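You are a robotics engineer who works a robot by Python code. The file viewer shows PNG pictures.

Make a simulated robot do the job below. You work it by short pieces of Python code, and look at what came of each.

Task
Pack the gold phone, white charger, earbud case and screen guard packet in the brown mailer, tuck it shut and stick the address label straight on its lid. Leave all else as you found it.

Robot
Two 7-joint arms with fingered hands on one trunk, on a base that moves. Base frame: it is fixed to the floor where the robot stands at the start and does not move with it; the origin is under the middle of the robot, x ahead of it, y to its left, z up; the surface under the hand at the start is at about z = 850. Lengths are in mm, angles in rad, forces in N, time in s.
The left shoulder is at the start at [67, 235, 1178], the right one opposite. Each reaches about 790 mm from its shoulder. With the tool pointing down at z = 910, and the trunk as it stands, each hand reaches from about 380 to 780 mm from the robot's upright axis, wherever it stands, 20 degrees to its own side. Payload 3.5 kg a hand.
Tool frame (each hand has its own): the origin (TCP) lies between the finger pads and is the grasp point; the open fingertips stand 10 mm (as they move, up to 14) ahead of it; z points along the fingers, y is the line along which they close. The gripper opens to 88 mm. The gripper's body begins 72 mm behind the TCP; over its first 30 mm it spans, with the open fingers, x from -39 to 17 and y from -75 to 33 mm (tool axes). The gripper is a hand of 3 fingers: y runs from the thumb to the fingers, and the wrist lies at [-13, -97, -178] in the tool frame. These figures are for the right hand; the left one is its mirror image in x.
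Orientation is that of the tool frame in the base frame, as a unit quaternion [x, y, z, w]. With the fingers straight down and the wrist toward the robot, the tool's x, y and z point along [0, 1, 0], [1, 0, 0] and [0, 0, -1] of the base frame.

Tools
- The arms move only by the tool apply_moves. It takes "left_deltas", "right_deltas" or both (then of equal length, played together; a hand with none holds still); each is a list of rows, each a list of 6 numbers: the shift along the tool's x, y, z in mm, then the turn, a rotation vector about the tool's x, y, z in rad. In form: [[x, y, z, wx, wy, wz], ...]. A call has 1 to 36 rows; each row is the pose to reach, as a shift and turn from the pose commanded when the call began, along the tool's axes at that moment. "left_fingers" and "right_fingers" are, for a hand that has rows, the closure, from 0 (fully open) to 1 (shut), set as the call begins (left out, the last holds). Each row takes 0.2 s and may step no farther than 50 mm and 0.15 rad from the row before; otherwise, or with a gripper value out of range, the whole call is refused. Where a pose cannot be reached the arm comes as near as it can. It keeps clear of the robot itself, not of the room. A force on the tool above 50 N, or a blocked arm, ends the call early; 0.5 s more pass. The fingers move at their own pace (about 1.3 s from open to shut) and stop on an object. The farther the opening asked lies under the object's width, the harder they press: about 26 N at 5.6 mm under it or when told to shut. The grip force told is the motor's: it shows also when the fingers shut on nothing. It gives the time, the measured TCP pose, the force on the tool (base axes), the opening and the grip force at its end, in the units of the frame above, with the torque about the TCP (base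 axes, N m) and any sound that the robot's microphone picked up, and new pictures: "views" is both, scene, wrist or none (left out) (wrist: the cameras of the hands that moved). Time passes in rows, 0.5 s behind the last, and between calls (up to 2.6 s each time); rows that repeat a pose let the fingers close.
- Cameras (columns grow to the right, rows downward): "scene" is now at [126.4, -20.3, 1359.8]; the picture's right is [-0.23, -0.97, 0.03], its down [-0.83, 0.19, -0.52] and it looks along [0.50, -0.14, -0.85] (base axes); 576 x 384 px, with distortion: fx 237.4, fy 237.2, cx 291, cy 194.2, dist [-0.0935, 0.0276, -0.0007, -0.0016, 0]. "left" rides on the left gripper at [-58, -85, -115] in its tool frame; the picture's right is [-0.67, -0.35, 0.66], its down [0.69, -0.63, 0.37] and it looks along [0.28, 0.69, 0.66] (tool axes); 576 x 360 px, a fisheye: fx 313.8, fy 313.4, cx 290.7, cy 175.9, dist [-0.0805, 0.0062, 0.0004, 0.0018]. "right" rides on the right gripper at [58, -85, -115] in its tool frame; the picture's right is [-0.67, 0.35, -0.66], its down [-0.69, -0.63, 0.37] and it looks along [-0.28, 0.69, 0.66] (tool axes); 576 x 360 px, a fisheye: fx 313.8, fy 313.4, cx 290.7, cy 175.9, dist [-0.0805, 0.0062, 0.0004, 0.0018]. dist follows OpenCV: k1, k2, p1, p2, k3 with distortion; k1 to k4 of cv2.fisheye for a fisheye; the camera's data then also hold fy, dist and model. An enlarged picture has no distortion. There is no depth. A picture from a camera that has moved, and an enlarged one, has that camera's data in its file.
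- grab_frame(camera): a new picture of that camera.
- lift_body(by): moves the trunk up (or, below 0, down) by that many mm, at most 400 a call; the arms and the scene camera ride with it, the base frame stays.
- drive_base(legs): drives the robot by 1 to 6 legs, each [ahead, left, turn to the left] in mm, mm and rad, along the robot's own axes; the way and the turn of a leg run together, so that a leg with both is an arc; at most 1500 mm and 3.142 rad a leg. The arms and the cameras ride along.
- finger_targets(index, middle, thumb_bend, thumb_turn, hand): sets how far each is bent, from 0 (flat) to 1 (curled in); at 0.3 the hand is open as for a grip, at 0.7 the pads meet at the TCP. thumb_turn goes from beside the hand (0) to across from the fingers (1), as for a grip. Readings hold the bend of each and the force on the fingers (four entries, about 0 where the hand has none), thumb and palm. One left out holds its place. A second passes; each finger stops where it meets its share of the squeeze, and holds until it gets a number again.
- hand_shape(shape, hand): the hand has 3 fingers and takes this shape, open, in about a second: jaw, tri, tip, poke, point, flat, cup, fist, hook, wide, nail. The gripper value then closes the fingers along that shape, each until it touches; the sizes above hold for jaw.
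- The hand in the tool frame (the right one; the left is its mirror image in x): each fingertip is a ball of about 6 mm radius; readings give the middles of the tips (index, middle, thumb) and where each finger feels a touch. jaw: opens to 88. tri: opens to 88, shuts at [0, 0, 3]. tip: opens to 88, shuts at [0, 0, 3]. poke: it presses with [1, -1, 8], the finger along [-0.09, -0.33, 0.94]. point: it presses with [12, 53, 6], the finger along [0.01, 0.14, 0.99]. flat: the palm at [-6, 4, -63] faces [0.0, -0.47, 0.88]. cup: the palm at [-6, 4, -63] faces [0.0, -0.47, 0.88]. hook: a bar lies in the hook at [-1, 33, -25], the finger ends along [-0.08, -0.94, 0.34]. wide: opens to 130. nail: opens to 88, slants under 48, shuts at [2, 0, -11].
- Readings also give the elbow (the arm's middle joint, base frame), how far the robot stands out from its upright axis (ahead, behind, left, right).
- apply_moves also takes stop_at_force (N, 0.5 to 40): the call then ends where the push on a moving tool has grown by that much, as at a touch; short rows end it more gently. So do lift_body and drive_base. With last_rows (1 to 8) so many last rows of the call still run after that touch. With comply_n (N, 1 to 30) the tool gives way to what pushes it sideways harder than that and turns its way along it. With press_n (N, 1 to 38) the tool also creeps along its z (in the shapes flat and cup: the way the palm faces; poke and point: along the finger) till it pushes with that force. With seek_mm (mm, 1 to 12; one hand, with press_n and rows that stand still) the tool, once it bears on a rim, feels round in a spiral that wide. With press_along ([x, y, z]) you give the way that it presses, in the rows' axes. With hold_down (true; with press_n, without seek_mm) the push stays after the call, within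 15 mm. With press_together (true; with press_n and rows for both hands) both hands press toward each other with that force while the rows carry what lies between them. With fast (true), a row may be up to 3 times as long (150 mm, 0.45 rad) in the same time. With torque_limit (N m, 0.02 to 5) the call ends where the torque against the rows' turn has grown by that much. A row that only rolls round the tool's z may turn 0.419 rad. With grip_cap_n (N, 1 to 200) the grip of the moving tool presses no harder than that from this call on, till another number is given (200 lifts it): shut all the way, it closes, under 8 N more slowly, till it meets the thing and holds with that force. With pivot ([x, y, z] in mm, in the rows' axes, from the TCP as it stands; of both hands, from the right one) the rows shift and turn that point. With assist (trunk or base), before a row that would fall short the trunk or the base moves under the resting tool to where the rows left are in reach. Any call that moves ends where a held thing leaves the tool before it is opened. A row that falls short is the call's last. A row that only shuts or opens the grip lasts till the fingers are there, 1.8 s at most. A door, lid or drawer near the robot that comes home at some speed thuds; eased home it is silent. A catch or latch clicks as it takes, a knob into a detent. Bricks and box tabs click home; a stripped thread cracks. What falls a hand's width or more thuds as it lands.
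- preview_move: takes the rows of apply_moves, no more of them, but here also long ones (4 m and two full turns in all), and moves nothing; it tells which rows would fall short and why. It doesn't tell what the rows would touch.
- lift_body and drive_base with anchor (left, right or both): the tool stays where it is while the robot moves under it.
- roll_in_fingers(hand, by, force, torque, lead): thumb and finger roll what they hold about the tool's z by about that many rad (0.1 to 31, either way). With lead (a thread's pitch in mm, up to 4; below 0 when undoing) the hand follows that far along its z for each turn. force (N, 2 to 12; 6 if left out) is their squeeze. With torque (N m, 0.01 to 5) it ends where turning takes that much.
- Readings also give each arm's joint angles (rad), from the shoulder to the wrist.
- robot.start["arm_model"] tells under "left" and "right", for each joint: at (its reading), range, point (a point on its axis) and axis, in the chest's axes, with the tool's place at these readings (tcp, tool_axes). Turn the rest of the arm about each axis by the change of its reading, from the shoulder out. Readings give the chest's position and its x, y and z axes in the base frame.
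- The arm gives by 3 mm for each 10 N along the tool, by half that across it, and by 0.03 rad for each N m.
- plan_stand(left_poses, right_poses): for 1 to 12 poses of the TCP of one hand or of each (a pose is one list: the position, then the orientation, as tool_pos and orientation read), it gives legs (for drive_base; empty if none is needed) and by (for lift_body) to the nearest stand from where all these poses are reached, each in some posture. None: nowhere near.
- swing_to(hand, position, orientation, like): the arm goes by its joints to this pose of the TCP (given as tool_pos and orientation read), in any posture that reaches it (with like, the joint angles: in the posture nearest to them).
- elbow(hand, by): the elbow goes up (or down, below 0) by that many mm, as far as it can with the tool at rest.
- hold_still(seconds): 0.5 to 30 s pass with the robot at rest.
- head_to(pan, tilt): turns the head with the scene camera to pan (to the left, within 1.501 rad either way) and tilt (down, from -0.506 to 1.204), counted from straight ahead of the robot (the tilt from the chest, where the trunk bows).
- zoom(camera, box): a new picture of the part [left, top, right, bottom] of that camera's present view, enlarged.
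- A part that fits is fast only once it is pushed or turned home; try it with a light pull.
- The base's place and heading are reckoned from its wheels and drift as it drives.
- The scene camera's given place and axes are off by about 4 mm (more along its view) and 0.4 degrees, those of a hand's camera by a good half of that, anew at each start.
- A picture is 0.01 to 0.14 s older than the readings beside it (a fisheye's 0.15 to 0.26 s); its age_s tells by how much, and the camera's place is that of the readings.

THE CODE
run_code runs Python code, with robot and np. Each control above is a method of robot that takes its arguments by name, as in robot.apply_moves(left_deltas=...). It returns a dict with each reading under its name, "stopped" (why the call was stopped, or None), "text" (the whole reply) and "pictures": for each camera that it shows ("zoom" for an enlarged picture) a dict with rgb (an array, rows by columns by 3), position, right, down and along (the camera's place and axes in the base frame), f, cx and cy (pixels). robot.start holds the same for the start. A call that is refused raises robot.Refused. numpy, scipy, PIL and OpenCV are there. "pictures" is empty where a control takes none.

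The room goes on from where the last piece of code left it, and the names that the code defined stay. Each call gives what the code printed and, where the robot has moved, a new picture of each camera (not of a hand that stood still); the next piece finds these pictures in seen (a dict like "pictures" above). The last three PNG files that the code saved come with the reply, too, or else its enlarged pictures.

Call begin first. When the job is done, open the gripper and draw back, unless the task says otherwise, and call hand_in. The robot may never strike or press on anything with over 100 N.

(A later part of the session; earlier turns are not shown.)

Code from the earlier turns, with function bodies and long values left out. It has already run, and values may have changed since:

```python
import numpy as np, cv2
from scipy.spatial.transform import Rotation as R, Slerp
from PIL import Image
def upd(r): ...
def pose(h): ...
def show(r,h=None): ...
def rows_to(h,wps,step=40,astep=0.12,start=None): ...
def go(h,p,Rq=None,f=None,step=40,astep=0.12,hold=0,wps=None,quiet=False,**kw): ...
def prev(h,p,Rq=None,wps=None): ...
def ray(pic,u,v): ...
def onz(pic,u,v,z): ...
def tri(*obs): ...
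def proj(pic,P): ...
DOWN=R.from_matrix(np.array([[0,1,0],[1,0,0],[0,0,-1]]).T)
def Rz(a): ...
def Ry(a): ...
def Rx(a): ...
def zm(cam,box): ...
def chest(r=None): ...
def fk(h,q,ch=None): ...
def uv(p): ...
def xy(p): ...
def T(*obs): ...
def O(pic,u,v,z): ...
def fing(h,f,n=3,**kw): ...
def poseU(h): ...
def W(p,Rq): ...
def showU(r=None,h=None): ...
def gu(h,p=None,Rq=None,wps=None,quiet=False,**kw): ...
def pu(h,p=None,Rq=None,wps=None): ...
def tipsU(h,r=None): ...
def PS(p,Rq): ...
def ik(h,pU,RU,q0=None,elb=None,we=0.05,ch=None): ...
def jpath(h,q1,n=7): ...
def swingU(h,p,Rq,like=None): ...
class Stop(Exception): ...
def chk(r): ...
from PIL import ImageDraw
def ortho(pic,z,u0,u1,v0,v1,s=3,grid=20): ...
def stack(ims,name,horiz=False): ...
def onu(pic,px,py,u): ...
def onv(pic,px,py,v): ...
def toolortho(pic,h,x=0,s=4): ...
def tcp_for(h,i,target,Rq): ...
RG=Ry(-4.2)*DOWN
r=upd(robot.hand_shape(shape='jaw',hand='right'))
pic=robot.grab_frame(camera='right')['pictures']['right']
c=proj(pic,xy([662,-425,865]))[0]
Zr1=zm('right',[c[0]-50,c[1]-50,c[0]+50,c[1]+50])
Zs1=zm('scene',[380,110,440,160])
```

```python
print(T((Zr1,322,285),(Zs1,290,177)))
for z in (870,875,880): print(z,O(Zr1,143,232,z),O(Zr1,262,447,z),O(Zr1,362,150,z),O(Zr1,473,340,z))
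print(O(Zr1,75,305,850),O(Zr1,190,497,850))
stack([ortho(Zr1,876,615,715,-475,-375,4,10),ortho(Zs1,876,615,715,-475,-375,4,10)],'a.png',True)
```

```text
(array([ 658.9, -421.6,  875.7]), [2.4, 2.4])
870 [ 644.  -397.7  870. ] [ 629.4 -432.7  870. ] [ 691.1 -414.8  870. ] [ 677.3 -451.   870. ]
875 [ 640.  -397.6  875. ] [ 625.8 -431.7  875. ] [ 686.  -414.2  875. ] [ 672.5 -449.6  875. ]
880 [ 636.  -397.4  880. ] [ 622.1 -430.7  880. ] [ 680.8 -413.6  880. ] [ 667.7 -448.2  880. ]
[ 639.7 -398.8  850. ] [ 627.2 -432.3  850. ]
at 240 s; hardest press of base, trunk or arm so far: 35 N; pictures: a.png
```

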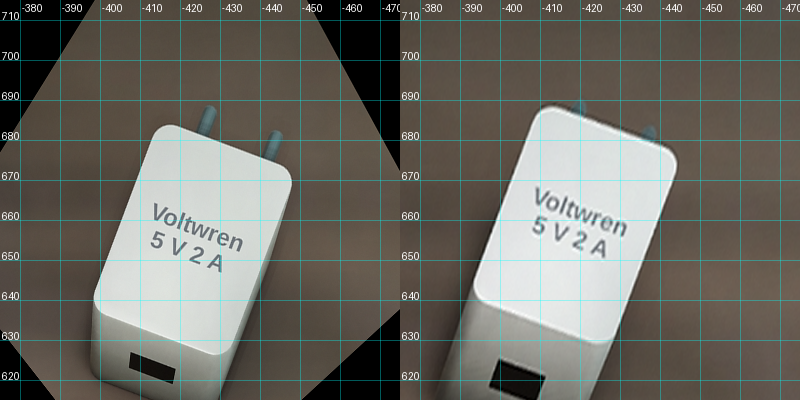

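```python
RC=Rz(70)*Rx(-15)*DOWN
print(RC.as_matrix())
pu('right',wps=[([600,-440,965],RC),([655.5,-423,920],RC),([655.5,-423,868],RC),([640,-430,975],RC),([480,-400,985],RC),([376,-230,985],RC),([376,50,985],RC),([382,50,885],RC)])
```

```text
[[-0.908  0.342  0.243]
 [ 0.33   0.94  -0.089]
 [-0.259  0.    -0.966]]
every row is in reach
right fingertips at the last pose, as now bent (base frame): [[365.0, 173.0, 884.0], [379.0, 171.0, 887.0], [354.0, 73.0, 886.0]]
at 240 s; hardest press of base, trunk or arm so far: 35 N; pictures: scene
```

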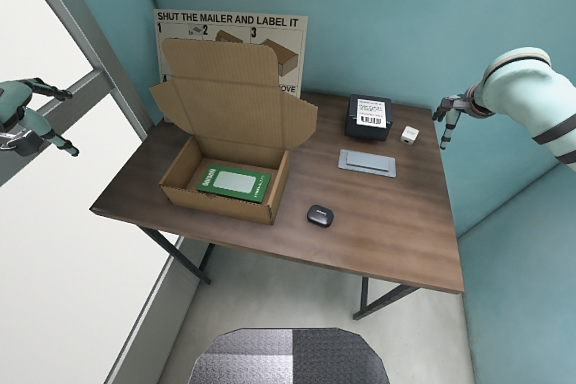

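```python
chk(gu('right',wps=[([600,-445,965],RC)],step=25,f=0.3))
chk(gu('right',wps=[([645,-423,935],RC),([651,-421,905],RC)],step=12,stop_at_force=3))
r=chk(gu('right',[654,-422,890],RC,step=6,stop_at_force=3,hold=2,views='both')); print(tipsU('right'))
ortho(r['pictures']['right'],875,605,715,-475,-365,5,10).save('a.png')
```

```text
right uv [ 596.9 -443.   966.2] z [ 0.24 -0.09 -0.97] y [ 0.34  0.94 -0.  ] F [-0.6 -0.1  0.5] w 62.1 gf 0.2 ff [0.0, 0.0, 0.1, 0.1, 0.1, 0.1] elb [ 273. -635. 1064.]
  stopped: None {"right joints allow a turn about the tool's z of": [3.316, -1.222]}
right uv [ 650.4 -423.9  904.1] z [ 0.24 -0.09 -0.97] y [0.35 0.94 0.  ] F [ 0.9 -0.6  0.2] w 62.1 gf 0.1 ff [0.0, 0.0, 0.1, 0.0, 0.0, 0.1] elb [ 305. -575. 1042.]
  stopped: None {"right joints allow a turn about the tool's z of": [2.967, -0.349]}
right uv [ 654.5 -420.6  889.1] z [ 0.25 -0.09 -0.97] y [0.35 0.94 0.  ] F [ 0.7  0.7 -0.3] w 62.1 gf 0.1 ff [0.0, 0.0, 0.0, 0.0, 0.1, 0.0] elb [ 308. -565. 1036.]
  stopped: None {'left_mean force': [-0.1, 0.27, 0.37], 'right_mean force': [0.2, -0.08, -0.24], "right joints allow a turn about the tool's z of": [2.793, -0.349]}
[[ 663.3 -384.   884.1]
 [ 676.9 -389.2  889.4]
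 [ 641.9 -456.6  885. ]]
at 248 s; hardest press of base, trunk or arm so far: 35 N; pictures: scene, right, a.png
```

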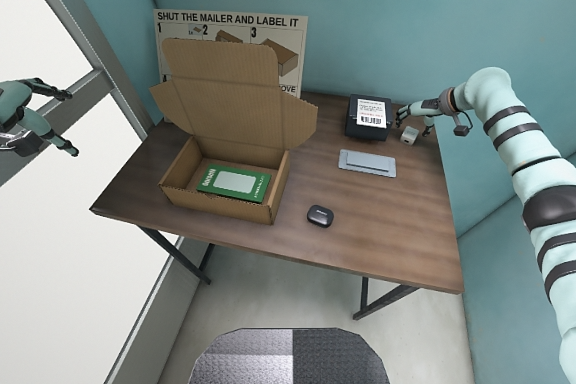

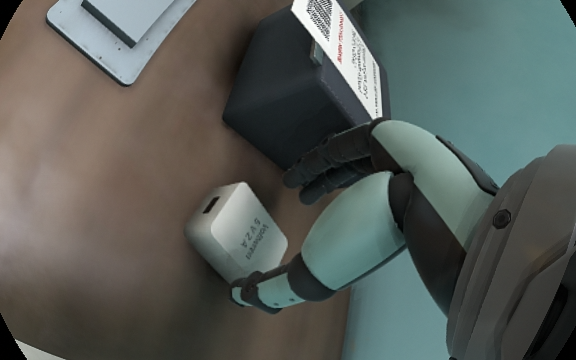

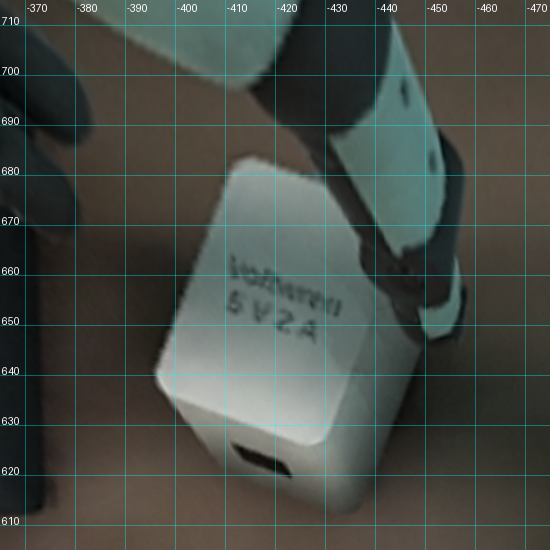

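```python
r=chk(gu('right',[654,-421,865.5],RC,step=4,stop_at_force=3,hold=1)); print(tipsU('right'))
r=fing('right',1.0,6,grip_cap_n=10); showU(r,'right')
r=chk(gu('right',[650,-423,900],RC,step=8,hold=2))
r=chk(gu('right',wps=[([630,-435,975],RC),([480,-400,985],RC)],step=20))
r=chk(gu('right',wps=[([372,-250,985],RC),([372,48,985],RC)],step=22,views='both'))
```

```text
right uv [ 655.2 -420.6  866.8] z [ 0.25 -0.09 -0.96] y [ 0.34  0.94 -0.  ] F [-0.3 -0.   0.1] w 62.1 gf 0.0 ff [0.0, 0.1, 0.0, 0.0, 0.0, 0.1] elb [ 305. -562. 1028.]
  stopped: None {"right joints allow a turn about the tool's z of": [2.793, -0.349]}
[[ 663.9 -384.   861.5]
 [ 677.5 -389.   866.8]
 [ 642.8 -456.6  863. ]]
right uv [ 655.2 -420.7  866.7] z [ 0.25 -0.09 -0.96] y [ 0.34  0.94 -0.  ] F [0.7 0.6 0.2] w 32.1 gf 9.8 ff [6.4, 4.4, 0.0, 0.0, 10.5, 0.1] elb [ 305. -562. 1028.]
  stopped: None {'left_mean force': [0.04, -0.28, -0.07], 'right_mean force': [0.03, 0.16, 0.08], 'right_touch': [[5.6, 16.8, 3.5], [-8.9, 17.3, 3.6], [-0.3, -21.3, 2.8]], "right joints allow a turn about the tool's z of": [2.793, -0.349]}
right uv [ 649.7 -423.9  899.8] z [ 0.24 -0.09 -0.97] y [0.34 0.94 0.  ] F [ 1.6  0.4 -1. ] w 32.1 gf 9.9 ff [6.2, 4.5, 0.0, 0.0, 10.6, 0.1] elb [ 306. -573. 1039.]
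  stopped: None {'left_mean force': [0.16, 0.33, 0.24], 'right_mean force': [0.18, 0.17, -0.14], 'right_touch': [[5.0, 17.4, 2.7], [-8.9, 17.3, 2.8], [0.1, -20.7, 2.4]], "right joints allow a turn about the tool's z of": [2.967, -0.524]}
right uv [ 478.9 -400.2  985. ] z [ 0.24 -0.09 -0.97] y [0.34 0.94 0.  ] F [-0.9 -0.  -0.5] w 31.9 gf 9.9 ff [6.4, 3.9, 0.0, 0.1, 10.3, 0.0] elb [ 227. -686. 1082.]
  stopped: None {'right_touch': [[6.0, 17.4, 2.7], [-8.8, 17.1, 3.2], [1.2, -21.0, 2.7]], "right joints allow a turn about the tool's z of": [1.745, -1.745]}
right uv [372.7  49.1 984.6] z [ 0.24 -0.09 -0.97] y [ 0.34  0.94 -0.  ] F [ 0.5  1.  -0.9] w 30.4 gf 9.7 ff [5.9, 3.7, 0.0, 0.1, 9.5, 0.1] elb [ 313. -312. 1088.]
  stopped: None {'right_touch': [[5.1, 17.0, 2.3], [-8.7, 16.9, 4.0], [1.2, -21.4, 2.6]], "right joints allow a turn about the tool's z of": [1.222, -1.222]}
at 262 s; hardest press of base, trunk or arm so far: 35 N; pictures: scene, right
```

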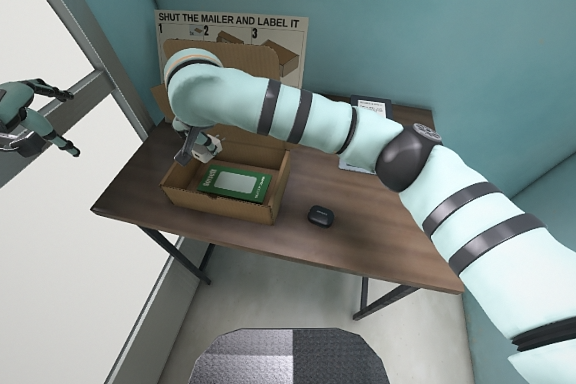

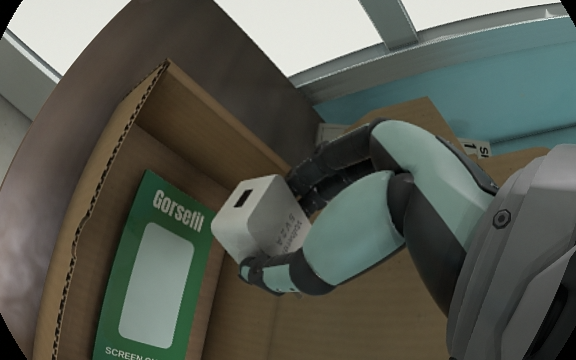

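```python
chk(gu('right',[379,46,905],RC,step=10,stop_at_force=3))
r=gu('right',[379,46,876],RC,step=2,stop_at_force=2); 
p,_=poseU('right')
if abs(p[2]-883)<5:
    r=fing('right',0.38,4); showU(r,'right')
    chk(gu('right',wps=[([376,46,925],RC),([370,46,985],RC)],step=12,stop_at_force=5))
    chk(gu('right',wps=[([372,-150,985],Rz(30)*DOWN),([390,-270,960],DOWN)],step=25,f=0.0))
    pic=robot.grab_frame(camera='right')['pictures']['right']
    c=proj(pic,xy([345,-210,865]))[0];print(c)
    Zr1=zm('right',[max(0,c[0]-60),c[1]-60,c[0]+60,c[1]+60]); Zs1=zm('scene',[290,190,350,240])
    stack([ortho(Zr1,868,295,395,-260,-160,4,10),ortho(Zs1,868,295,395,-260,-160,4,10)],'a.png',True)
```

```text
right uv [378.2  44.8 905. ] z [ 0.25 -0.09 -0.96] y [0.34 0.94 0.  ] F [-0.3 -1.1  0.2] w 30.4 gf 9.9 ff [5.9, 3.6, 0.1, 0.0, 9.5, 0.0] elb [ 308. -324. 1048.]
  stopped: None {'right_touch': [[5.1, 17.2, 2.6], [-9.1, 16.5, 3.4], [1.1, -20.8, 3.6]], "right joints allow a turn about the tool's z of": [1.222, -1.222]}
right uv [380.9  47.3 883.5] z [ 0.25 -0.09 -0.96] y [0.34 0.94 0.  ] F [-0.1  0.3  1.1] w 30.4 gf 9.9 ff [6.2, 3.8, 0.0, 0.0, 9.9, 0.0] elb [ 304. -322. 1036.]
  stopped: stopped in row 13 (right hand): the force on the tool changed by as much as was asked; the commanded pose now lies on the row's line, as far along as the tool got {'right_touch': [[5.2, 17.1, 3.1], [-8.8, 17.5, 4.2], [-0.1, -20.5, 3.3]], "right joints allow a turn about the tool's z of": [1.222, -1.222], 'stopped in row 13 (right hand)': "the force on the tool changed by as much as was asked; the commanded pose now lies on the row's line, as far along as the tool got"}
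right uv [380.9  47.3 883.5] z [ 0.25 -0.09 -0.96] y [0.34 0.94 0.  ] F [-0.3 -0.1  0.5] w 54.3 gf 0.0 ff [0.0, 0.0, 0.0, 0.0, 0.0, 0.0] elb [ 304. -322. 1036.]
  stopped: None {'left_mean force': [-0.22, 0.2, -0.1], 'right_mean force': [-0.07, 0.06, -0.11], "right joints allow a turn about the tool's z of": [1.222, -1.222]}
right uv [370.3  43.  985.6] z [ 0.24 -0.09 -0.97] y [ 0.34  0.94 -0.  ] F [ 0.2 -0.4 -0.4] w 54.3 gf 0.1 ff [0.0, 0.0, 0.0, 0.1, 0.1, 0.0] elb [ 315. -314. 1089.]
  stopped: None {"right joints allow a turn about the tool's z of": [1.396, -1.222]}
right uv [ 389.1 -270.7  958. ] z [ 0.    0.01 -1.  ] y [1. 0. 0.] F [-0.6 -0.1 -0.8] w 82.8 gf 0.0 ff [0.1, 0.0, 0.0, 0.0, 0.0, 0.0] elb [ 323. -567. 1113.]
  stopped: None {"right joints allow a turn about the tool's z of": [0.349, -2.793]}
[102.71  250.486]
at 279 s; hardest press of base, trunk or arm so far: 35 N; pictures: scene, right, a.png
```

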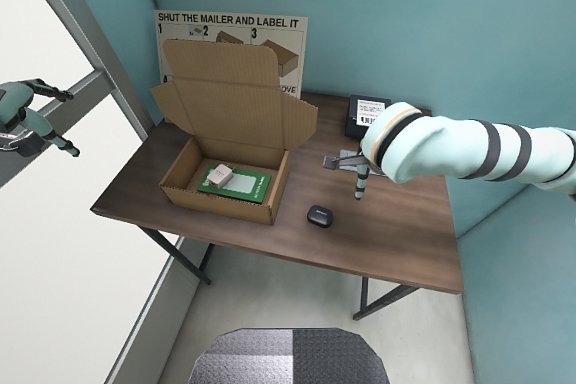

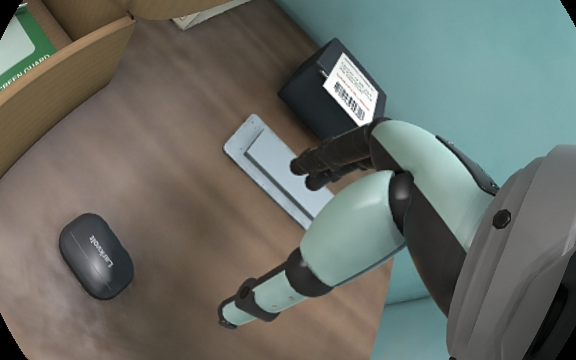

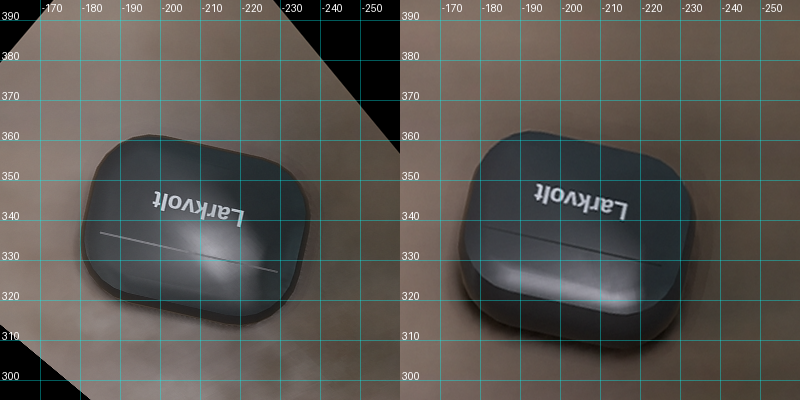

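```python
RE=Rz(-12.5)*DOWN
pu('right',wps=[([339,-209,920],RE),([339,-209,863],RE),([345,-209,975],RE),([378,-22,975],DOWN),([381,-22,880],DOWN)])
chk(gu('right',wps=[([342,-210,925],RE)],step=20,f=0.2))
r=chk(gu('right',[339,-208,888],RE,step=8,stop_at_force=3,hold=2,views='both')); print(tipsU('right'))
ortho(r['pictures']['right'],868,285,395,-265,-155,5,10).save('a.png')
```

```text
right hand would fall short: row 4 (row 4: joint 7 at its end (1 is at the shoulder); short by 19.0 mm and 0.0 rad; another posture of the arm reaches the last pose; with assist the robot looks for a place from which the rows are in reach)
right fingertips at the last pose, as now bent (base frame): [[425.0, 69.0, 876.0], [429.0, 56.0, 875.0], [329.0, 45.0, 878.0]]
right uv [ 341.9 -206.1  924.1] z [ 0. -0. -1.] y [ 0.98 -0.22  0.  ] F [0.5 0.2 0. ] w 70.5 gf 0.0 ff [0.0, 0.1, 0.0, 0.0, 0.1, 0.1] elb [ 339. -442. 1219.]
  stopped: None {"right joints allow a turn about the tool's z of": [0.0, -3.491]}
right uv [ 340.8 -209.1  888.2] z [-0. -0. -1.] y [ 0.98 -0.22 -0.  ] F [ 0.4 -0.1 -0.5] w 70.5 gf 0.0 ff [0.0, 0.0, 0.0, 0.1, 0.1, 0.0] elb [ 290. -354. 1307.]
  stopped: None {'left_mean force': [0.27, 0.13, -0.18], 'right_mean force': [0.1, -0.3, 0.03], "right joints allow a turn about the tool's z of": [0.0, -6.283]}
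[[ 382.  -212.9  884.7]
 [ 379.4 -227.5  884.2]
 [ 299.3 -200.2  885.2]]
at 283 s; hardest press of base, trunk or arm so far: 35 N; pictures: scene, right, a.png
```

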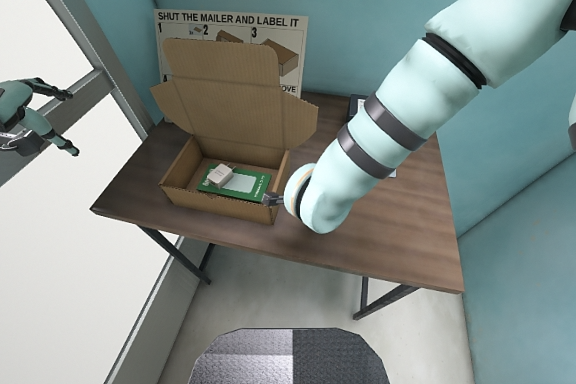

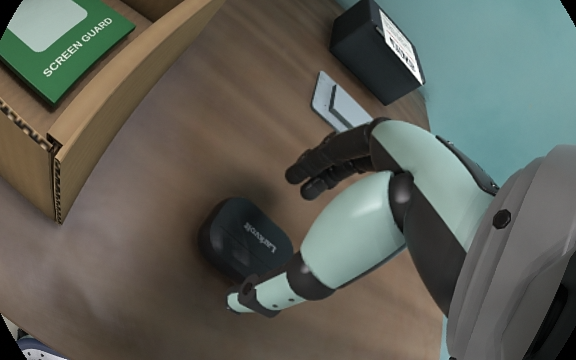

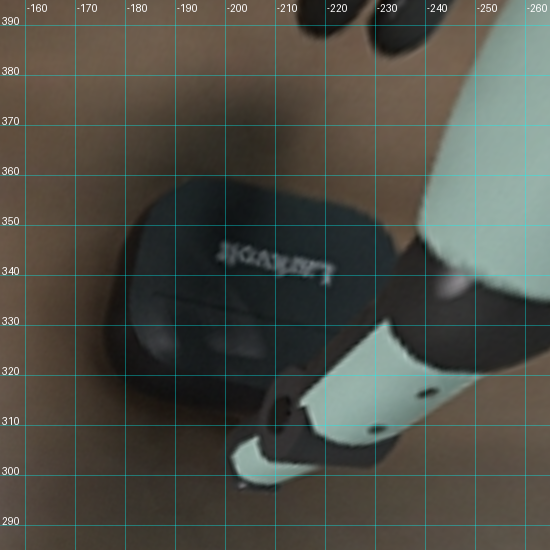

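```python
r=chk(gu('right',[339,-206,862.5],RE,step=4,stop_at_force=3,hold=1)); print(tipsU('right'))
r=fing('right',1.0,6,grip_cap_n=10); showU(r,'right')
r=chk(gu('right',[350,-210,900],Rz(-5)*DOWN,step=8,hold=2))
r=chk(gu('right',[375,-225,965],Rz(8)*DOWN,step=15,views='both')); print(r['right_joint angles'])
pu('right',wps=[([376,-22,965],Rz(8)*DOWN),([381,-22,878],Rz(8)*DOWN)])
```

```text
right uv [ 340.  -209.2  885. ] z [-0.  0. -1.] y [ 0.98 -0.21 -0.  ] F [-0.4  0.2  0.3] w 70.5 gf 0.0 ff [0.0, 0.0, 0.0, 0.0, 0.1, 0.0] elb [ 294. -356. 1303.]
  stopped: None {'right hand out of reach, approached as far as the arm can': 'row 2 (row 2: joint 7 at its end (1 is at the shoulder); short by 4.0 mm and 0.0 rad)', "right joints allow a turn about the tool's z of": [0.0, -6.283]}
[[ 381.3 -212.9  881.6]
 [ 378.7 -227.5  881.1]
 [ 298.5 -200.5  881.9]]
right uv [ 340.1 -209.1  885. ] z [-0.  0. -1.] y [ 0.98 -0.21 -0.  ] F [-0.3 -0.8  0.4] w 0.4 gf 10.6 ff [0.0, 0.0, 0.0, 0.0, 0.1, 0.1] elb [ 294. -356. 1303.]
  stopped: None {'left_mean force': [0.09, -0.11, 0.03], 'right_mean force': [0.12, -0.11, 0.03], "right joints allow a turn about the tool's z of": [0.0, -6.283]}
right uv [ 351.5 -210.1  900.6] z [-0.01 -0.   -1.  ] y [ 1.   -0.09 -0.01] F [0.5 0.  0.3] w 0.4 gf 9.7 ff [0.0, 0.0, 0.1, 0.1, 0.1, 0.0] elb [ 296. -382. 1310.]
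  stopped: None {'left_mean force': [-0.09, -0.02, -0.37], 'right_mean force': [0.06, -0.17, 0.06], "right joints allow a turn about the tool's z of": [0.698, -6.283]}
right uv [ 371.8 -225.7  965.1] z [ 0. -0. -1.] y [0.99 0.14 0.  ] F [0.4 0.7 0.2] w 0.4 gf 9.9 ff [0.0, 0.1, 0.0, 0.1, 0.0, 0.0] elb [ 281. -463. 1341.]
  stopped: None {"right joints allow a turn about the tool's z of": [1.396, -0.873]}
[2.41, 0.846, -2.169, 2.278, 1.433, -1.143, 2.438]
every row is in reach
right fingertips at the last pose, as now bent (base frame): [[380.0, 59.0, 875.0], [382.0, 45.0, 876.0], [376.0, 52.0, 876.0]]
at 291 s; hardest press of base, trunk or arm so far: 35 N; pictures: scene, right
```

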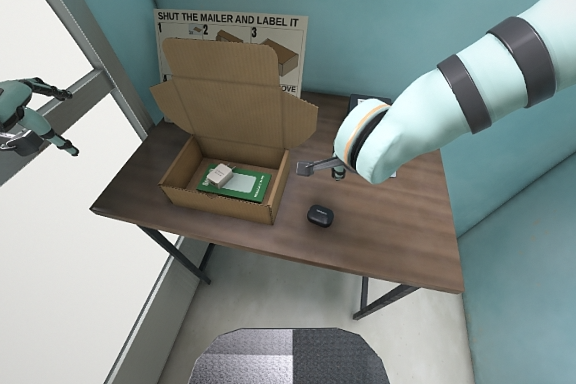

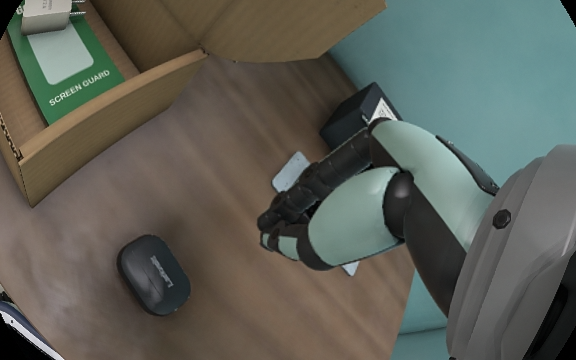

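```python
def chk(r):
    bad=[k for k in r if 'out of reach' in k or 'leant' in k]
    if r['stopped'] or bad: showU(r); raise Stop(str(r['stopped'])+str(bad))
    return r
chk(gu('right',[400,-250,975],Rz(40)*DOWN,f=0.1))
r=chk(upd(robot.elbow(hand='right',by=-200))); showU(r,'right'); print(r['right_joint angles'])
RE=Rz(77.5)*DOWN
pu('right',wps=[([360,-230,960],RE),([338,-207,920],RE),([338,-207,863],RE),([345,-209,975],RE),([378,-22,975],RE),([381,-22,880],RE)])
```

```text
right uv [ 402.9 -249.3  974.8] z [-0.  0. -1.] y [ 0.76  0.64 -0.  ] F [-0.2 -0.2 -0.6] w 79.1 gf 0.1 ff [0.1, 0.0, 0.0, 0.0, 0.1, 0.0] elb [ 274. -554. 1314.]
  stopped: None {"right joints allow a turn about the tool's z of": [2.094, -0.175]}
right uv [ 401.9 -249.8  974.3] z [-0.  0. -1.] y [ 0.77  0.64 -0.  ] F [0.9 0.5 0.2] w 79.1 gf 0.1 ff [0.0, 0.0, 0.0, 0.0, 0.0, 0.0] elb [ 301. -606. 1121.]
[1.283, 1.143, -0.937, 2.22, 1.52, -1.508, 1.354]
every row is in reach
right fingertips at the last pose, as now bent (base frame): [[374.0, 96.0, 876.0], [389.0, 98.0, 877.0], [377.0, 7.0, 878.0]]
at 294 s; hardest press of base, trunk or arm so far: 35 N; pictures: scene, right
```

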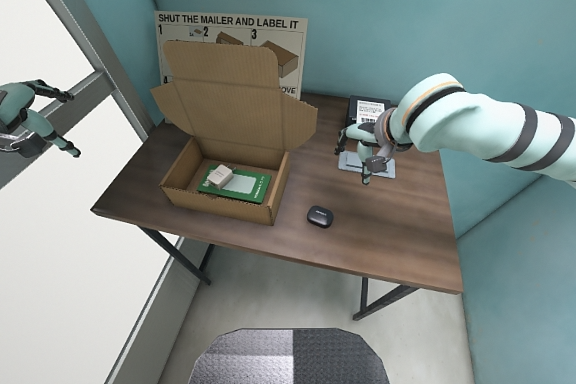

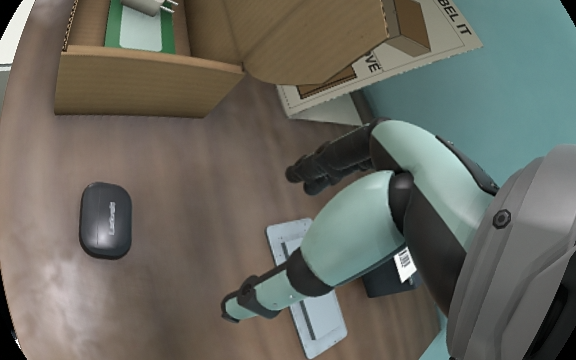

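```python
chk(gu('right',wps=[([360,-230,960],RE),([338,-207,915],RE)],step=20))
r=chk(gu('right',[338,-207,862.5],RE,step=5,stop_at_force=3,hold=1,views='wrist')); print(tipsU('right'))
Image.fromarray(r['pictures']['right']['rgb']).save('a.png')
r=fing('right',1.0,6,grip_cap_n=10); showU(r,'right')
assert 45<r['right_grip_width']<62
r=chk(gu('right',[342,-209,895],RE,step=8,hold=2))
r=chk(gu('right',wps=[([360,-209,965],RE),([374,-30,965],RE)],step=18,views='both'))
```

```text
right uv [ 338.  -206.9  914.9] z [-0. -0. -1.] y [ 0.22  0.98 -0.  ] F [-0.8 -0.6  0.1] w 79.1 gf 0.0 ff [0.0, 0.0, 0.0, 0.0, 0.0, 0.0] elb [ 303. -590. 1064.]
  stopped: None {"right joints allow a turn about the tool's z of": [1.396, -1.92]}
right uv [ 338.8 -207.1  861.9] z [-0.  0. -1.] y [ 0.22  0.98 -0.  ] F [-0.1  0.   0.7] w 79.1 gf 0.1 ff [0.1, 0.1, 0.0, 0.0, 0.0, 0.1] elb [ 289. -591. 1029.]
  stopped: None {"right joints allow a turn about the tool's z of": [1.396, -4.538]}
[[ 343.7 -163.9  857.8]
 [ 358.2 -165.3  858.4]
 [ 329.  -251.6  860.2]]
right uv [ 338.7 -207.1  862. ] z [-0.  0. -1.] y [ 0.22  0.98 -0.  ] F [-0.1 -0.1  0.3] w 57.0 gf 10.4 ff [1.2, 6.4, 0.0, 0.0, 7.7, 0.0] elb [ 289. -591. 1029.]
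  stopped: None {'left_mean force': [-0.1, -0.03, -0.15], 'right_mean force': [-0.07, 0.01, 0.16], 'right_touch': [[6.4, 31.8, -7.6], [-7.5, 29.4, 3.3], [1.0, -26.4, 2.1]], "right joints allow a turn about the tool's z of": [1.396, -4.538]}
right uv [ 340.8 -209.7  894.1] z [ 0.01  0.   -1.  ] y [0.21 0.98 0.  ] F [ 0.3 -0.7 -0.7] w 56.5 gf 10.2 ff [1.2, 6.5, 0.0, 0.1, 7.7, 0.0] elb [ 295. -594. 1052.]
  stopped: None {'left_mean force': [-0.11, -0.18, -0.46], 'right_mean force': [-0.1, 0.11, -0.18], 'right_touch': [[5.7, 31.6, -8.1], [-8.0, 29.5, 3.0], [0.1, -26.6, 2.8]], "right joints allow a turn about the tool's z of": [1.396, -2.269]}
right uv [374.  -27.3 965.6] z [-0. -0. -1.] y [ 0.22  0.98 -0.  ] F [ 0.   0.1 -0.9] w 56.4 gf 9.8 ff [1.1, 6.5, 0.0, 0.0, 7.6, 0.0] elb [ 344. -410. 1097.]
  stopped: None {'right_touch': [[6.4, 32.2, -7.4], [-7.9, 30.6, 3.3], [0.1, -26.0, 3.1]], "right joints allow a turn about the tool's z of": [1.92, -1.571]}
at 306 s; hardest press of base, trunk or arm so far: 35 N; pictures: scene, right, a.png
```

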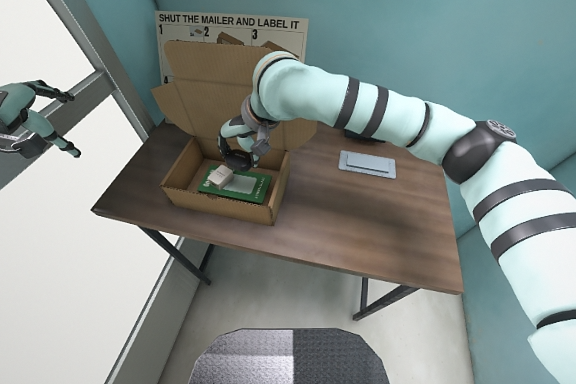

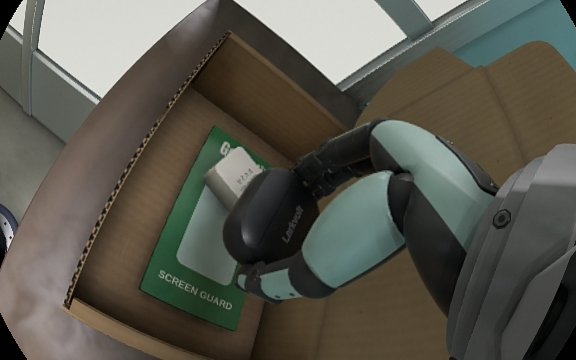

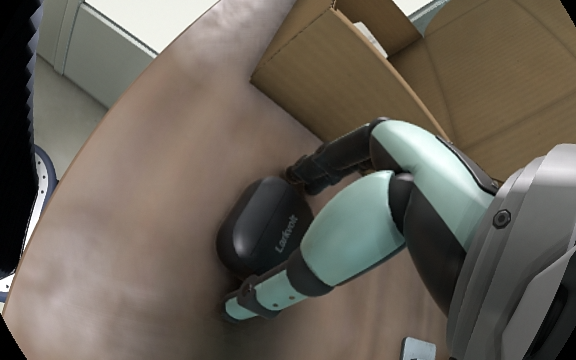

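```python
chk(gu('right',[381,-29,900],RE,step=10,stop_at_force=3))
r=gu('right',[381,-29,872],RE,step=2,stop_at_force=2); 
p,_=poseU('right')
if abs(p[2]-878.5)<5:
    r=fing('right',0.22,4); showU(r,'right')
    chk(gu('right',wps=[([379,-29,920],RE),([370,-29,985],RE)],step=12,stop_at_force=5))
    chk(gu('right',wps=[([372,-230,1000],Rz(70)*DOWN)],step=25))
    r=chk(upd(robot.head_to(pan=0.35,tilt=0.75)))
    Zs3=zm('scene',[220,20,430,260])
```

```text
right uv [381.8 -30.9 901.5] z [ 0.  0. -1.] y [0.22 0.98 0.  ] F [ 0.7 -0.2 -0.8] w 56.5 gf 10.1 ff [1.0, 6.4, 0.0, 0.0, 7.4, 0.0] elb [ 333. -408. 1056.]
  stopped: None {'right_touch': [[6.1, 31.3, -8.0], [-8.1, 29.7, 3.2], [-0.7, -25.3, 3.3]], "right joints allow a turn about the tool's z of": [1.745, -1.396]}
right uv [380.6 -29.1 878.7] z [ 0. -0. -1.] y [0.22 0.98 0.  ] F [ 0.8  0.3 -0.3] w 57.4 gf 9.8 ff [1.0, 6.4, 0.1, 0.1, 7.5, 0.0] elb [ 331. -416. 1043.]
  stopped: stopped in row 14 (right hand): the force on the tool changed by as much as was asked; the commanded pose now lies on the row's line, as far along as the tool got {'right_touch': [[5.7, 32.2, -8.7], [-7.7, 30.4, 3.0], [0.8, -25.1, 3.4]], "right joints allow a turn about the tool's z of": [1.745, -1.396], 'stopped in row 14 (right hand)': "the force on the tool changed by as much as was asked; the commanded pose now lies on the row's line, as far along as the tool got"}
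right uv [380.7 -29.1 878.6] z [ 0.  0. -1.] y [0.22 0.98 0.  ] F [ 0.3  0.  -0.1] w 68.6 gf 0.0 ff [0.0, 0.0, 0.1, 0.0, 0.0, 0.0] elb [ 331. -416. 1043.]
  stopped: None {'left_mean force': [-0.02, -0.1, -0.15], 'right_mean force': [0.08, 0.0, 0.19], "right joints allow a turn about the tool's z of": [1.745, -1.396]}
right uv [371.5 -28.4 985.4] z [ 0. -0. -1.] y [0.22 0.98 0.  ] F [-0.   0.8 -1.1] w 69.0 gf 0.1 ff [0.0, 0.0, 0.0, 0.1, 0.0, 0.1] elb [ 349. -409. 1111.]
  stopped: None {"right joints allow a turn about the tool's z of": [1.92, -1.571]}
right uv [ 370.2 -231.1  999.1] z [ 0.01  0.   -1.  ] y [0.34 0.94 0.01] F [0.3 0.5 0.3] w 69.1 gf 0.2 ff [0.1, 0.0, 0.1, 0.1, 0.0, 0.1] elb [ 303. -607. 1125.]
  stopped: None {"right joints allow a turn about the tool's z of": [2.443, -1.396]}
at 323 s; hardest press of base, trunk or arm so far: 35 N; pictures: scene, right, 266_zoom.png
```

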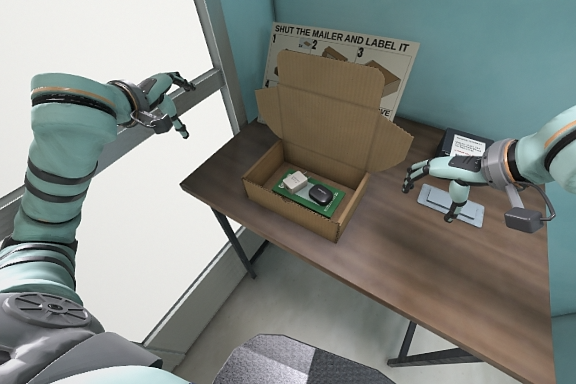

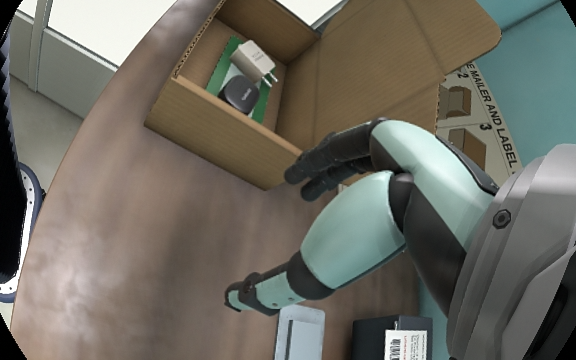

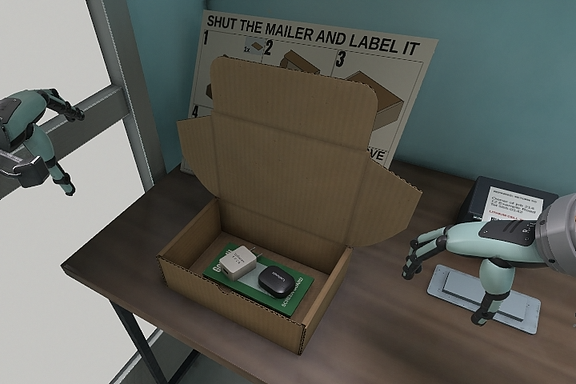

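```python
def look(cam,pU,half):
    pic=robot.grab_frame(camera=cam)['pictures'][cam]
    c=proj(pic,xy(pU))[0]; H,Wd=pic['rgb'].shape[:2]
    return zm(cam,[max(0,c[0]-half),max(0,c[1]-half),min(Wd,c[0]+half),min(H,c[1]+half)])
chk(gu('right',[400,-330,1080],Rz(45)*Rx(15)*DOWN,step=25))
chk(gu('left',[300,200,1100],Rz(-35)*Ry(-20)*DOWN,step=20))
Zr=look('right',[440,0,1020],170); Zl=look('left',[440,20,1020],170)
Zs=look('scene',[430,10,1020],115)
```

```text
right uv [ 400.  -329.1 1078.5] z [-0.19  0.18 -0.97] y [ 0.7   0.71 -0.  ] F [0.8 0.3 0. ] w 69.1 gf 0.1 ff [0.0, 0.0, 0.0, 0.0, 0.0, 0.1] elb [ 229. -679. 1184.]
  stopped: None {"right joints allow a turn about the tool's z of": [2.094, -1.047]}
left uv [ 301.5  199.3 1098.8] z [ 0.28 -0.19 -0.94] y [ 0.77 -0.54  0.34] F [ 0.  -0.4 -0.3] w 87.9 gf 0.0 ff [0.0, 0.0, 0.0, 0.1, 0.1, 0.0] elb [ -12.  292. 1020.]
  stopped: None {"left joints allow a turn about the tool's z of": [0.698, -2.094]}
at 328 s; hardest press of base, trunk or arm so far: 35 N; pictures: scene, right, left, 271_zoom.png, 273_zoom.png, 275_zoom.png
```

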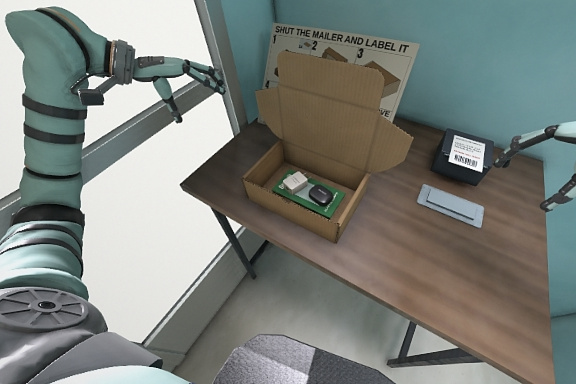

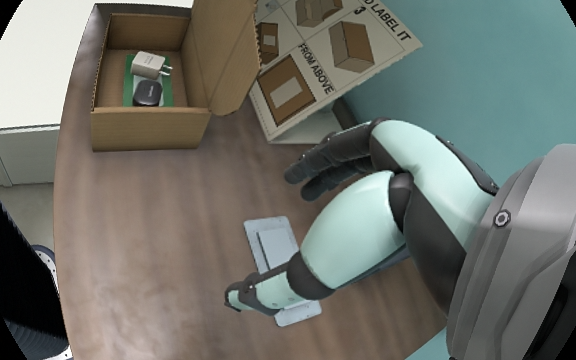

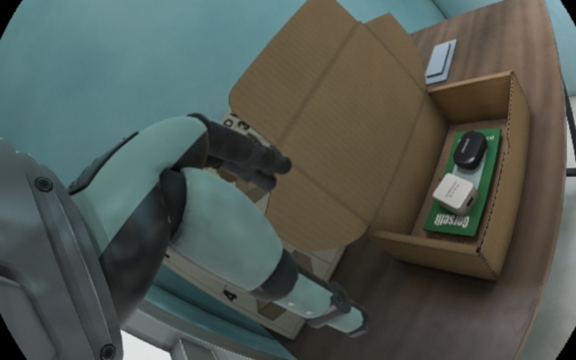

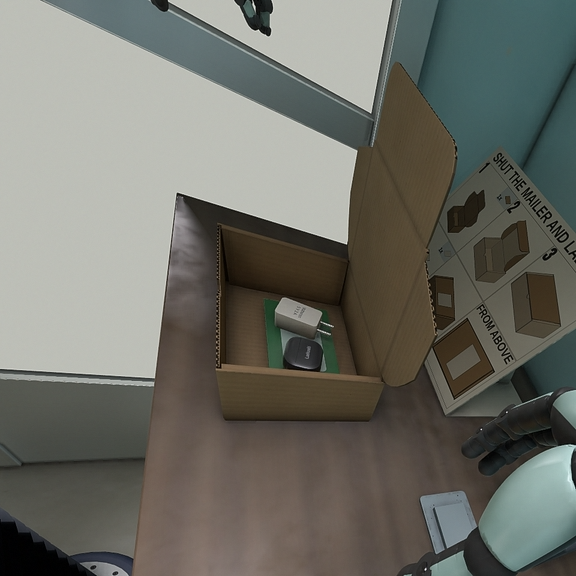

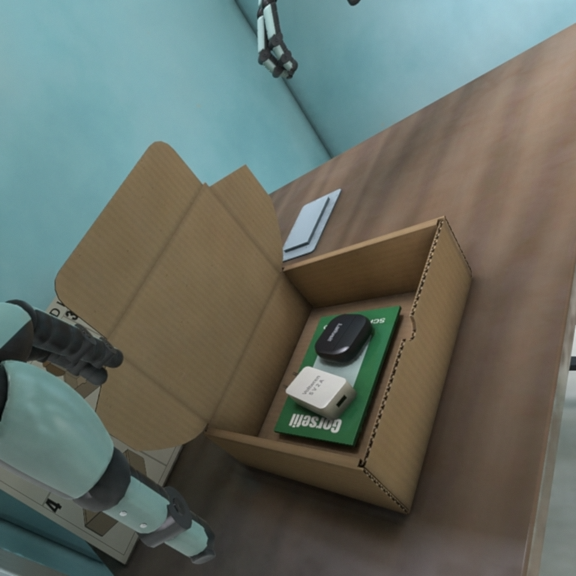

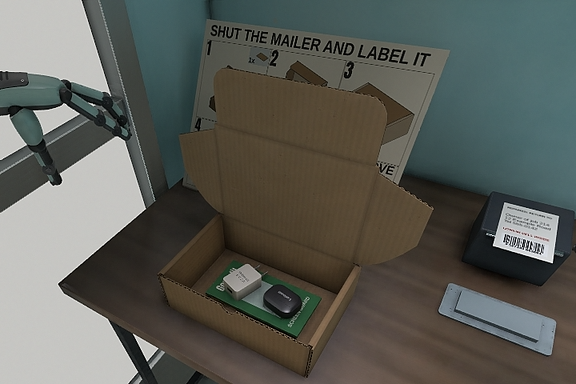

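```python
pts={'FRt':((216,367),(443,216),(313,346)),'FLt':((217,224),(362,466),(159,273)),'FRb':((225,420),(473,276),(308,378)),'Rtip':((437,335),(245,165),(434,208)),'Rroot':((427,250),(209,186),(383,176))}
for k,(a,b,c) in pts.items():
    p,e=T((Zr,*a),(Zl,*b)); print(k,p,e,'scene proj',proj(Zs,xy(p))[0].round(1),c, T((Zr,*a),(Zl,*b),(Zs,*c)))
print('Ltip',T((Zr,357,148),(Zs,180,135)))
print('bottom',O(Zr,225,420,850),O(Zr,369,421,850),O(Zl,408,514,850),O(Zl,473,276,850))
for z in (926,928,930): print(z,O(Zr,216,367,z),O(Zr,217,224,z),O(Zr,384,383,z),O(Zl,443,216,z),O(Zl,362,466,z),O(Zl,205,432,z))
def orthoU(pic,u,z0,z1,v0,v1,s=2,grid=20):
    zs=np.arange(z1,z0,-1/s);vs=np.arange(v1,v0,-1/s)
    Z,V=np.meshgrid(zs,vs,indexing='ij')
    P=xy(np.stack([np.full(Z.size,u),V.ravel(),Z.ravel()],1))
    px=proj(pic,P).astype(np.float32).reshape(Z.shape+(2,))
    im=Image.fromarray(cv2.remap(np.ascontiguousarray(pic['rgb']),px[...,0],px[...,1],cv2.INTER_CUBIC));d=ImageDraw.Draw(im,'RGBA')
    for z in np.arange(np.ceil(z0/grid)*grid,z1,grid):
        y=(z1-z)*s;d.line([(0,y),(im.width,y)],fill=(0,255,255,70));d.text((2,y-10),str(int(z)),fill=(255,255,255))
    for v in np.arange(np.ceil(v0/grid)*grid,v1,grid):
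        x=(v1-v)*s;d.line([(x,0),(x,im.height)],fill=(0,255,255,70));d.text((x+2,2),str(int(v)),fill=(255,255,255))
    return im
stack([orthoU(Zl,455,900,1180,-200,220),orthoU(Zs,455,900,1180,-200,220)],'a.png')
```

```text
FRt [ 295.3 -111.2  932. ] [2.3, 2.3] scene proj [316.7 350.2] (313, 346) (array([ 295.5, -108.2,  933. ]), [2.9, 3.6, 3.6])
FLt [295.8 132.8 928.8] [1.0, 1.0] scene proj [163.6 276.7] (159, 273) (array([295. , 135.8, 931.3]), [3.6, 2.7, 4.6])
FRb [ 295.6 -111.4  851.3] [2.9, 2.9] scene proj [310.2 379.9] (308, 378) (array([ 295.6, -109.7,  851.8]), [2.9, 3.6, 2.2])
Rtip [ 453.2 -169.5 1052.8] [0.6, 0.6] scene proj [438.8 212.4] (434, 208) (array([ 453.6, -166.2, 1053.5]), [2.3, 2.7, 3.8])
Rroot [ 451.7  -99.2 1081.4] [3.0, 3.0] scene proj [382.6 173.3] (383, 176) (array([ 451.4, -100. , 1080.6]), [3.9, 2.2, 1.9])
Ltip (array([ 455.8,  201.5, 1048.8]), [2.7, 2.7])
bottom [ 298.3 -109.5  850. ] [ 456.5 -108.9  850. ] [293.7 135.3 850. ] [ 293.1 -113.1  850. ]
926 [ 296.9 -104.6  926. ] [296.5 138.9 926. ] [ 456.9 -107.9  926. ] [ 295.9 -119.4  926. ] [296.1 131.7 926. ] [455.5 133.3 926. ]
928 [ 297.  -106.5  928. ] [296.7 135.2 928. ] [ 455.9 -109.8  928. ] [ 294.9 -116.7  928. ] [295.1 132.4 928. ] [453.2 134.  928. ]
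930 [ 297.2 -108.4  930. ] [296.8 131.6 930. ] [ 454.9 -111.7  930. ] [ 293.9 -114.   930. ] [294.1 133.1 930. ] [451.  134.7 930. ]
at 328 s; hardest press of base, trunk or arm so far: 35 N; pictures: a.png
```

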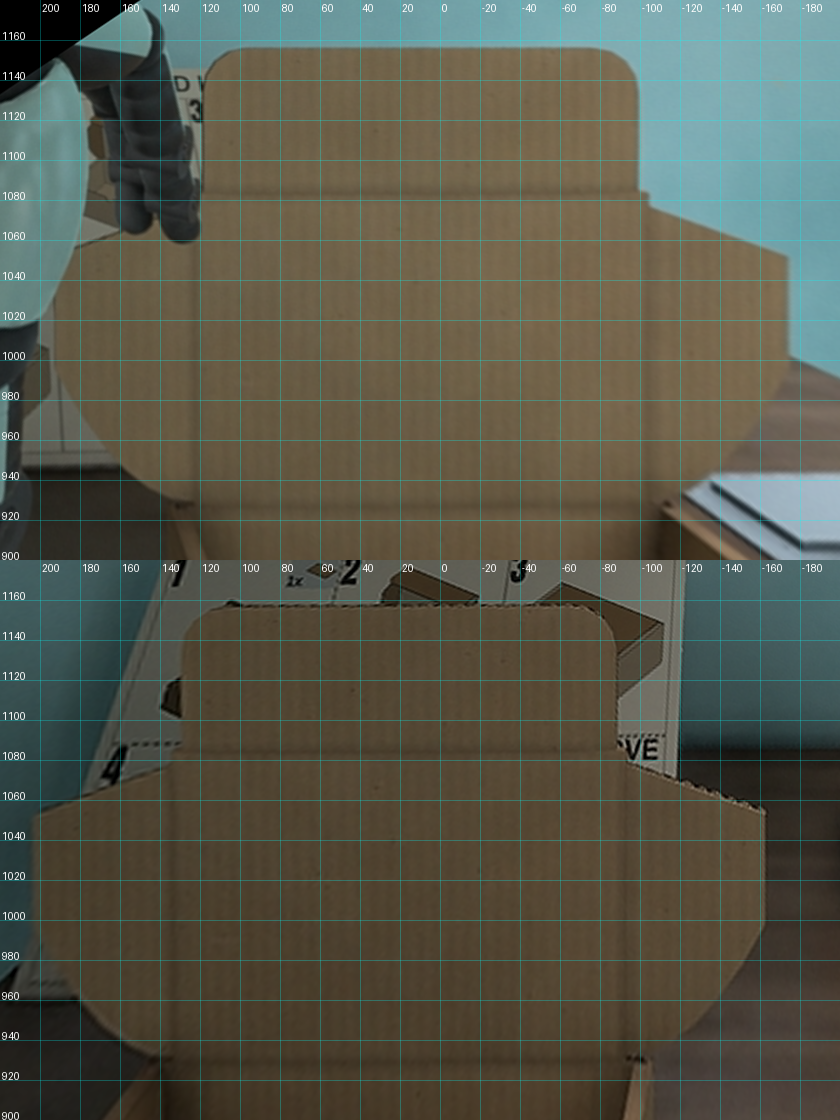

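```python
BX=dict(u=455.5,v=11.5,z=927.5,yaw=0.0)
def boxmodel(th=90,fr=0,fl=0,ft=0,B=None):
    B=B or BX; L=156;Wh=113
    o=np.array([B['u'],B['v'],B['z']]);Rb=Rz(B['yaw'])
    t=np.radians(th); es=np.array([-np.cos(t),0,np.sin(t)]); en=np.array([-np.sin(t),0,-np.cos(t)]); ev=np.array([0,1.,0])
    out={}
    out['rim']=[[1,-122.5,1.5],[-160,-122.5,1.5],[-160,122.5,1.5],[1,122.5,1.5],[1,-122.5,1.5]]
    out['base']=[[1,-122.5,1.5],[1,-122.5,-77.5],[-160,-122.5,-77.5],[-160,-122.5,1.5],[-160,-122.5,-77.5],[-160,122.5,-77.5],[-160,122.5,1.5],[-160,122.5,-77.5],[1,122.5,-77.5],[1,122.5,1.5]]
    out['lid']=[-Wh*ev,-Wh*ev+L*es,Wh*ev+L*es,Wh*ev]
    prof=[(2,0),(9,20),(25,40),(52,60),(73,70),(125,70),(149,0)]
    for nm,sg,a in (('fr',-1,fr),('fl',1,fl)):
        a=np.radians(a); ed=sg*ev*np.cos(a)+en*np.sin(a)
        out[nm]=[sg*Wh*ev+s*es+d*ed for s,d in prof]
    a=np.radians(ft); ed=es*np.cos(a)+en*np.sin(a)
    out['ft']=[L*es+w*ev+d*ed for w,d in [(-109,0),(-109,53),(-103,67),(-89,73),(89,73),(103,67),(109,53),(109,0)]]
    return {k:o+Rb.apply(np.array(v,float)) for k,v in out.items()}
def fix(pic):
    q=dict(pic)
    if np.linalg.norm(np.array(pic['position'])-SCP)<60:
        for k in ('right','down','along'): q[k]=SCR.apply(np.array(pic[k]))
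    return q
obs=[([295.5,-111,929],(313,346)),([295.5,134,929],(159,273)),([295.5,-111,850],(308,378)),([454,-171.5,1052.5],(434,208)),([454,194.5,1052.5],(180,135))]
a=[];b=[]
for P,(x,y) in obs:
    o,d=ray(Zs,x,y); w=xy(P)-o; a.append(w/np.linalg.norm(w)); b.append(d)
SCR,_=R.align_vectors(a,b); SCP=np.array(Zs['position']); print(np.degrees(SCR.as_rotvec()),[ (proj(fix(Zs),xy(P))[0]-np.array(c)).round(1) for P,c in obs])
def overlay(pic,sc=1,**kw):
    pic=fix(pic); im=Image.fromarray(pic['rgb']); im=im.resize((int(im.width*sc),int(im.height*sc)),Image.LANCZOS); d=ImageDraw.Draw(im,'RGBA')
    for k,v in boxmodel(**kw).items():
        dense=np.concatenate([np.linspace(v[i],v[i+1],6) for i in range(len(v)-1)])
        c=(proj(pic,xy(dense))+0.5)*sc-0.5
        d.line([tuple(x) for x in c],fill={'rim':(0,255,255,150),'base':(0,255,255,150),'lid':(255,255,0,170),'ft':(255,0,255,190)}.get(k,(255,60,60,220)),width=1)
    return im
stack([overlay(Zr),overlay(Zl)],'a.png',True); overlay(Zs,1.5).save('b.png')
```

```text
[-0.388  0.294 -0.639] [array([0.5, 1.6]), array([0.4, 1.1]), array([-0.8, -1.5]), array([2.4, 0.4]), array([-2.2, -2. ])]
at 328 s; hardest press of base, trunk or arm so far: 35 N; pictures: a.png, b.png
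```

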